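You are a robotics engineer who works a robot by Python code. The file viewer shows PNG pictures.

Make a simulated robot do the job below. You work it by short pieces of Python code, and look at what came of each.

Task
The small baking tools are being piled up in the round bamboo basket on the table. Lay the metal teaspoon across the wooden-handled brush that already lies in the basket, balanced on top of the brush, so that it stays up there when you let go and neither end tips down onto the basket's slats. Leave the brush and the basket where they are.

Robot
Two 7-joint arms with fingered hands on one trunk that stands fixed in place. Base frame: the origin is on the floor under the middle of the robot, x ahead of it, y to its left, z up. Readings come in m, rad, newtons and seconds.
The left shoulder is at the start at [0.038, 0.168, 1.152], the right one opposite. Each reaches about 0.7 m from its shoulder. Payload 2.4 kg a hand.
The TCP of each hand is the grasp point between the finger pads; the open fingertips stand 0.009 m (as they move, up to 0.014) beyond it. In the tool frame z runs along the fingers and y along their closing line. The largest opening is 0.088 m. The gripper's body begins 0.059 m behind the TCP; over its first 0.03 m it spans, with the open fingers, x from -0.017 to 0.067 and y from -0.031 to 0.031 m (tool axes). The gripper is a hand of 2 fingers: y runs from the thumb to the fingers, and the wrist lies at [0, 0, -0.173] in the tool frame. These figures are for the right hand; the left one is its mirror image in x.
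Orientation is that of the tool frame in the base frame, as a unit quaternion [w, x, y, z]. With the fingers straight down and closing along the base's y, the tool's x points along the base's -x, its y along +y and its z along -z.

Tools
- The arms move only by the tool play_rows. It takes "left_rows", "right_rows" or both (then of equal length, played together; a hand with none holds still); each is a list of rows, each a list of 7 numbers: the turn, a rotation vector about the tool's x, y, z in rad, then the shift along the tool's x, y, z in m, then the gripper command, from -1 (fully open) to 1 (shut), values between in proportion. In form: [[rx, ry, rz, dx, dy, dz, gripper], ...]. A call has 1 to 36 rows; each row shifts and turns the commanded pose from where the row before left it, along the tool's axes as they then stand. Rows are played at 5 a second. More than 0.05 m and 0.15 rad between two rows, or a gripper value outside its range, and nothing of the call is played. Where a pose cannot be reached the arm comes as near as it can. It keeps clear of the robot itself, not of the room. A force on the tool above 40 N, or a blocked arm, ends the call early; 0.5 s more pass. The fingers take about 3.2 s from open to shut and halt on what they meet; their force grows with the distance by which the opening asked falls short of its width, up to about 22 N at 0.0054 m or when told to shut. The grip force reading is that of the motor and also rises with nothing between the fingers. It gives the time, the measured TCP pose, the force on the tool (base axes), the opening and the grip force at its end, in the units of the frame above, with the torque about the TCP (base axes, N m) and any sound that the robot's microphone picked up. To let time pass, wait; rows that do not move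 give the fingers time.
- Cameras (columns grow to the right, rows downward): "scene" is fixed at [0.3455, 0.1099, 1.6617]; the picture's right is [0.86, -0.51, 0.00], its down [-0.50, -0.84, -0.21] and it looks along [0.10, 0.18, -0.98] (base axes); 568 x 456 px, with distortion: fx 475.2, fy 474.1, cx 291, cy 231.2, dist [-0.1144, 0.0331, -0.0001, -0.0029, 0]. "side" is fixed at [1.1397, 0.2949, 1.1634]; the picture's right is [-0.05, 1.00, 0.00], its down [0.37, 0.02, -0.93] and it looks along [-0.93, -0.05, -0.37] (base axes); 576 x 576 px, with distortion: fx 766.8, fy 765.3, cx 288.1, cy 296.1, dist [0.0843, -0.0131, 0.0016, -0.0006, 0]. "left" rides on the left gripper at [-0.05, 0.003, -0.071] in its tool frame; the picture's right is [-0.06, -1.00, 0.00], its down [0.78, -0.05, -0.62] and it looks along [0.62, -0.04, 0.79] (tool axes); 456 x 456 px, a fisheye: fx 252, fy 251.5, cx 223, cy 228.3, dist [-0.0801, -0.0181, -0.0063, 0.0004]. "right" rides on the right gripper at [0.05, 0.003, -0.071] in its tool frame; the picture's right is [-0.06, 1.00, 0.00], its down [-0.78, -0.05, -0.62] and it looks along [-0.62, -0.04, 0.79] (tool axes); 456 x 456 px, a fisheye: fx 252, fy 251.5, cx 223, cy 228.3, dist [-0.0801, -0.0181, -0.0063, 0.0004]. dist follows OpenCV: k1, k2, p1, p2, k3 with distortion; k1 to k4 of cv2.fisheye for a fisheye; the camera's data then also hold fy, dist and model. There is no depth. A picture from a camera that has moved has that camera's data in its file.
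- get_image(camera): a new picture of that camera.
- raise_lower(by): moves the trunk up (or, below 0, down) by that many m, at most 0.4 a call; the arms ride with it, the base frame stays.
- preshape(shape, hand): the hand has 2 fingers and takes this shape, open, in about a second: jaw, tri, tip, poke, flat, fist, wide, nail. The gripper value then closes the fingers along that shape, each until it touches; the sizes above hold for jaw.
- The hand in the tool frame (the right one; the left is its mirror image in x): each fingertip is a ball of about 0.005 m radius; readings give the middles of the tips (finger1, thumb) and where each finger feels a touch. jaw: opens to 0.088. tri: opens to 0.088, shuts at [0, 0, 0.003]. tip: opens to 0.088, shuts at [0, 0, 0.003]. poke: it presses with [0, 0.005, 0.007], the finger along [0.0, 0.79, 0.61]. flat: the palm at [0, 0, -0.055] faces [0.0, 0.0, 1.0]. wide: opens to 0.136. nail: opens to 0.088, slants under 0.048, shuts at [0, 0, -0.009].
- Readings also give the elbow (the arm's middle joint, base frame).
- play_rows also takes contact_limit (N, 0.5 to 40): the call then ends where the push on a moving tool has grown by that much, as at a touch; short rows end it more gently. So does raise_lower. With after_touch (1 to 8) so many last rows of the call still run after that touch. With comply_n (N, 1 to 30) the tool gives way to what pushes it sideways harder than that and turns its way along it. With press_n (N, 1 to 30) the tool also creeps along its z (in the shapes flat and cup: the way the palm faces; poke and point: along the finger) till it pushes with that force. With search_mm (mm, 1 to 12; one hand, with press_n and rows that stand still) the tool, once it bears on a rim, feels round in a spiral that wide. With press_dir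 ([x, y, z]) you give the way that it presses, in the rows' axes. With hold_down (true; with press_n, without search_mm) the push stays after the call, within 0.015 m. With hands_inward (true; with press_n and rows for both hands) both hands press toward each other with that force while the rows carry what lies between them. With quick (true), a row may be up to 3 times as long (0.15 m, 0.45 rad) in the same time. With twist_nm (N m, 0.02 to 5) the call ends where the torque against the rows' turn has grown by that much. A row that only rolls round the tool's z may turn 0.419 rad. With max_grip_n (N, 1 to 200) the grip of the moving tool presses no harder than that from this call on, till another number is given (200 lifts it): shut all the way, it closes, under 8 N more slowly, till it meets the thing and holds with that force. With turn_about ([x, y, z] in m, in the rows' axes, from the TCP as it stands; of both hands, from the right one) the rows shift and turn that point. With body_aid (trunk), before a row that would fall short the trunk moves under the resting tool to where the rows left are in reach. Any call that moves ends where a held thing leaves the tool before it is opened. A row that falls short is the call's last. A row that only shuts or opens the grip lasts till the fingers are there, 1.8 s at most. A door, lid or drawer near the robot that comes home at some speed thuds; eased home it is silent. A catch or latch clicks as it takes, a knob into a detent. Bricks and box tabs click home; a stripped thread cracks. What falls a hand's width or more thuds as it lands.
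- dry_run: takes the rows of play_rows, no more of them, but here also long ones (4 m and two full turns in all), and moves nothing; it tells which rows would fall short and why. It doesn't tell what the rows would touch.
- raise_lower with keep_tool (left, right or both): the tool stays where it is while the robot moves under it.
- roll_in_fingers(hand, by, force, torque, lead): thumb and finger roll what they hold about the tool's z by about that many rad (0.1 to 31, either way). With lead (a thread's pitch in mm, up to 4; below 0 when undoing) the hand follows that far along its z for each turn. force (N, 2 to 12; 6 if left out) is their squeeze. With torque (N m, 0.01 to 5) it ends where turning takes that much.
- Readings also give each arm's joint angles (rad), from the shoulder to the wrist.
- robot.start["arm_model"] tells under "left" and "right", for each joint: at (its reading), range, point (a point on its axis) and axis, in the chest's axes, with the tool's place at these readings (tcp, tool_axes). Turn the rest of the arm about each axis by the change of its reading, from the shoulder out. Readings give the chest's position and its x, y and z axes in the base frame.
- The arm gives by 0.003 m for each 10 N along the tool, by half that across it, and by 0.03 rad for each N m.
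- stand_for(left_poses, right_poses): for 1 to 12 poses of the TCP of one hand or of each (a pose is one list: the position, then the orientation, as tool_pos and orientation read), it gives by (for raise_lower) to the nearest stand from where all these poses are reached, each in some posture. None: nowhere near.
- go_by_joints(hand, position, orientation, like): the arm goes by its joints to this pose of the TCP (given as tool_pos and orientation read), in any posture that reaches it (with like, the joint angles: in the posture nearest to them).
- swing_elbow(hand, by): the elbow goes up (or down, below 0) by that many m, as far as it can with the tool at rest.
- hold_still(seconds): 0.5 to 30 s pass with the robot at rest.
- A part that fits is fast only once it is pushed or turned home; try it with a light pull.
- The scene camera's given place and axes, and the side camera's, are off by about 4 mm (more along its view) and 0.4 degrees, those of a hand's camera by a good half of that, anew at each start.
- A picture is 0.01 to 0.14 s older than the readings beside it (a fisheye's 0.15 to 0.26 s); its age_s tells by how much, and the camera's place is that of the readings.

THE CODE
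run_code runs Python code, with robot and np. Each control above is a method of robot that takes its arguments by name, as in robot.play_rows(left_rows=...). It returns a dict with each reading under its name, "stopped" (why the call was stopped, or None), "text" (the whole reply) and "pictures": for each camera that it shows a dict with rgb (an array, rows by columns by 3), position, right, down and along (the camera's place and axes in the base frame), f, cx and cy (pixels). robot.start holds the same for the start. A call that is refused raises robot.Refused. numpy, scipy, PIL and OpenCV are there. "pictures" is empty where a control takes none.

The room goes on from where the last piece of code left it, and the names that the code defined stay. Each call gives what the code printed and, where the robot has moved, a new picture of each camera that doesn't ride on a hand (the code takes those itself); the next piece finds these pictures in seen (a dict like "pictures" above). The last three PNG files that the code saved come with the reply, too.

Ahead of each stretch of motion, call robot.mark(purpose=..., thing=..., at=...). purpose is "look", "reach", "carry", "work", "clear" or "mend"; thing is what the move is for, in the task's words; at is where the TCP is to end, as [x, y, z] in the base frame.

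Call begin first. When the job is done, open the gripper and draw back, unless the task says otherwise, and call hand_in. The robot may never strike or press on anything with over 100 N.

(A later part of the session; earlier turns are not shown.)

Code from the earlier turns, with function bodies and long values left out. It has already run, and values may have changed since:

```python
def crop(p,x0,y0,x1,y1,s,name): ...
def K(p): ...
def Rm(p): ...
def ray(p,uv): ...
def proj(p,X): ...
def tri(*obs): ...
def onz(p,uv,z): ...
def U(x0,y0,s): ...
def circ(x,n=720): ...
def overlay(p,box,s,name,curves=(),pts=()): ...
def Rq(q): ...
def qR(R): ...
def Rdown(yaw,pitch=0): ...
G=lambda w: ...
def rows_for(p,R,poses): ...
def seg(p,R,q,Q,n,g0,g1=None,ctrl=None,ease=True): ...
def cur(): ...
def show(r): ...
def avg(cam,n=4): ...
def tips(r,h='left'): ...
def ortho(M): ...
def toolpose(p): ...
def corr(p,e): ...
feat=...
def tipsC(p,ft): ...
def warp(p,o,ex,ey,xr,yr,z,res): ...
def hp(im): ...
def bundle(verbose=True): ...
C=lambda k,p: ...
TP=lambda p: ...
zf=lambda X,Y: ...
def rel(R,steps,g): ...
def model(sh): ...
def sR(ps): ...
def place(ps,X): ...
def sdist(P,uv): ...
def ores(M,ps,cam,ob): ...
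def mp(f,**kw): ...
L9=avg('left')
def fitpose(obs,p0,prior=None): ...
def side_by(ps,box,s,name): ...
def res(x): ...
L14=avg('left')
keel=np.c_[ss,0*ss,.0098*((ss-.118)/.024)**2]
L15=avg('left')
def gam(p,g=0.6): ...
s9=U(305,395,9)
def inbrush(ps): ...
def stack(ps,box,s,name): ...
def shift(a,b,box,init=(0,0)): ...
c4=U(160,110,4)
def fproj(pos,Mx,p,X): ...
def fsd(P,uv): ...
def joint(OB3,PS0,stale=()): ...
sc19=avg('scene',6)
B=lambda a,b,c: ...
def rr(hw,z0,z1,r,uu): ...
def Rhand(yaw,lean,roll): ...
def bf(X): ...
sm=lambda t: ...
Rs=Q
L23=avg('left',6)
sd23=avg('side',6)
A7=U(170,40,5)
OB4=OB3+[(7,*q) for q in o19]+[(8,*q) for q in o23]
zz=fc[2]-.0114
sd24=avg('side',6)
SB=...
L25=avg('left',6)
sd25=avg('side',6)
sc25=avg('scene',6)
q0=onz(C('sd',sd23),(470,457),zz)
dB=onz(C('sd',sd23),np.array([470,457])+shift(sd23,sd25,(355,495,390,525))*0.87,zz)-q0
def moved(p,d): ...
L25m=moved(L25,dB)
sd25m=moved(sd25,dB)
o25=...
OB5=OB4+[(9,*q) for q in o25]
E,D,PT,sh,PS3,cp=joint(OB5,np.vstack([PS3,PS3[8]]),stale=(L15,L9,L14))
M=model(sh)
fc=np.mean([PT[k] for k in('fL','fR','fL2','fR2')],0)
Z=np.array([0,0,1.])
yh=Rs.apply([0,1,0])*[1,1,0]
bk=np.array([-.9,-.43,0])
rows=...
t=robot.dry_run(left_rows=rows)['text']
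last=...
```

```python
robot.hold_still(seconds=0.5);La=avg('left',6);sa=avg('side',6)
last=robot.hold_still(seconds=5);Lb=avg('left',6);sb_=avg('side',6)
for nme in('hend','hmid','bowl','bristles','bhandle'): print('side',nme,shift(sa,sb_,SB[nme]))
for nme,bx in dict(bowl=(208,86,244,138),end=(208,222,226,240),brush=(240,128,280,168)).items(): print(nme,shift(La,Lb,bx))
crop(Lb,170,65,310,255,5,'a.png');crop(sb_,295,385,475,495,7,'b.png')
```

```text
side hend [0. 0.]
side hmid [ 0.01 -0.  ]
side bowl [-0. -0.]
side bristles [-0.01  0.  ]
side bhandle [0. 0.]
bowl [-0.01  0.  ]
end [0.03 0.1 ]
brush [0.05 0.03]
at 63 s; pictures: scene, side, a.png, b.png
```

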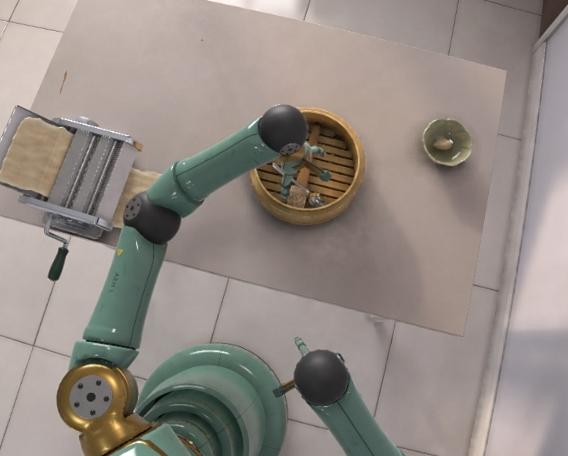

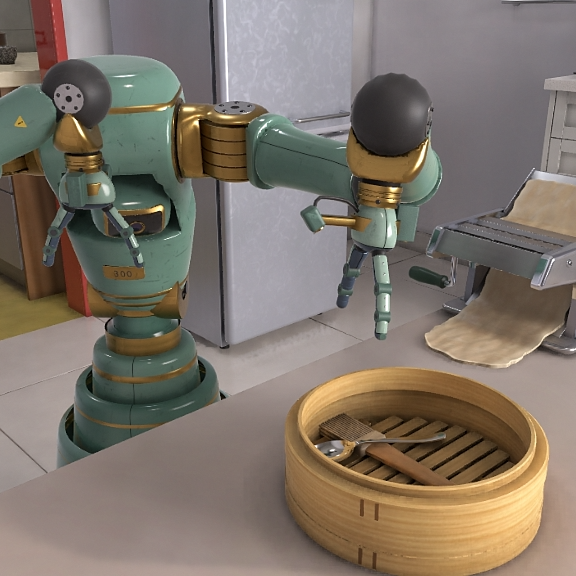

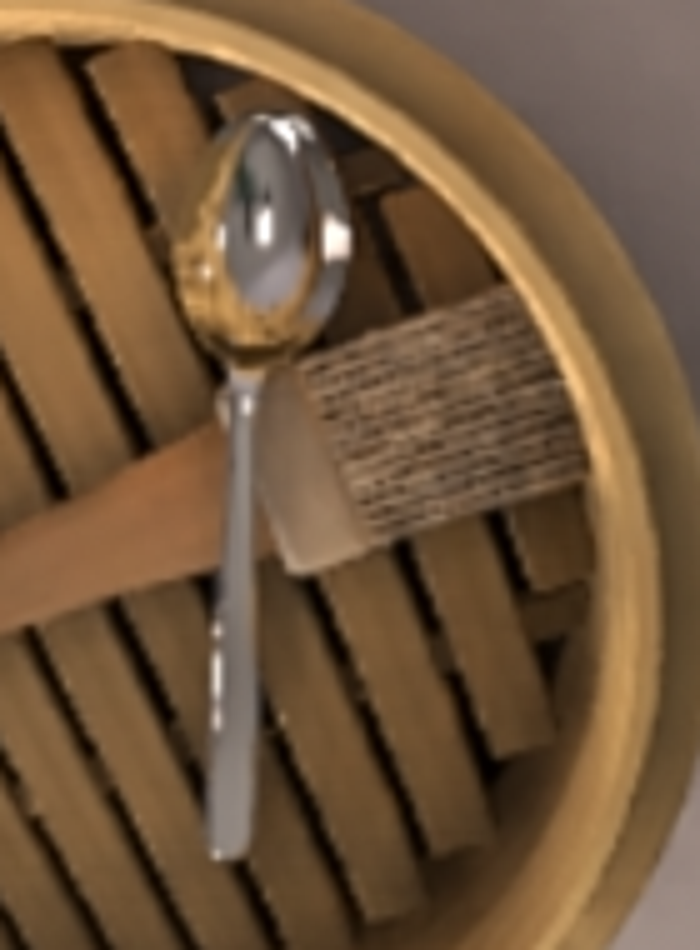

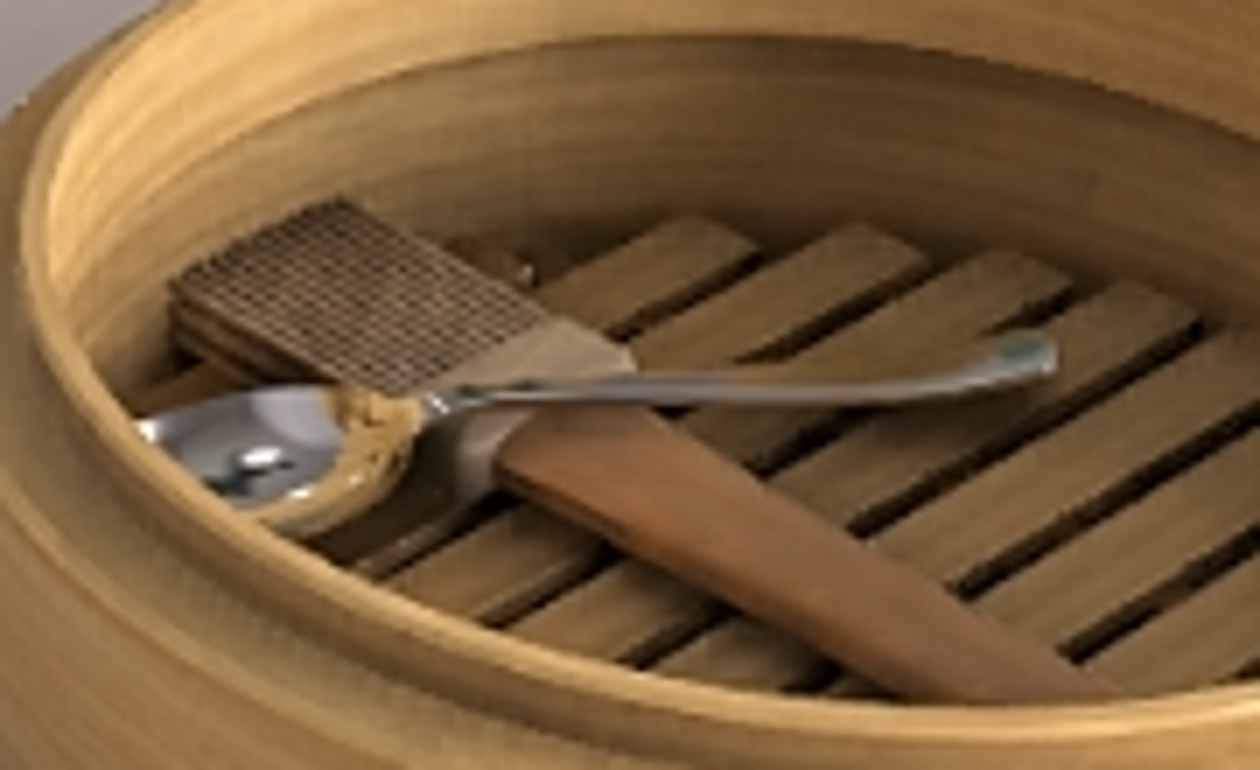

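Request:
hand_in()

```text
Handed in.
```

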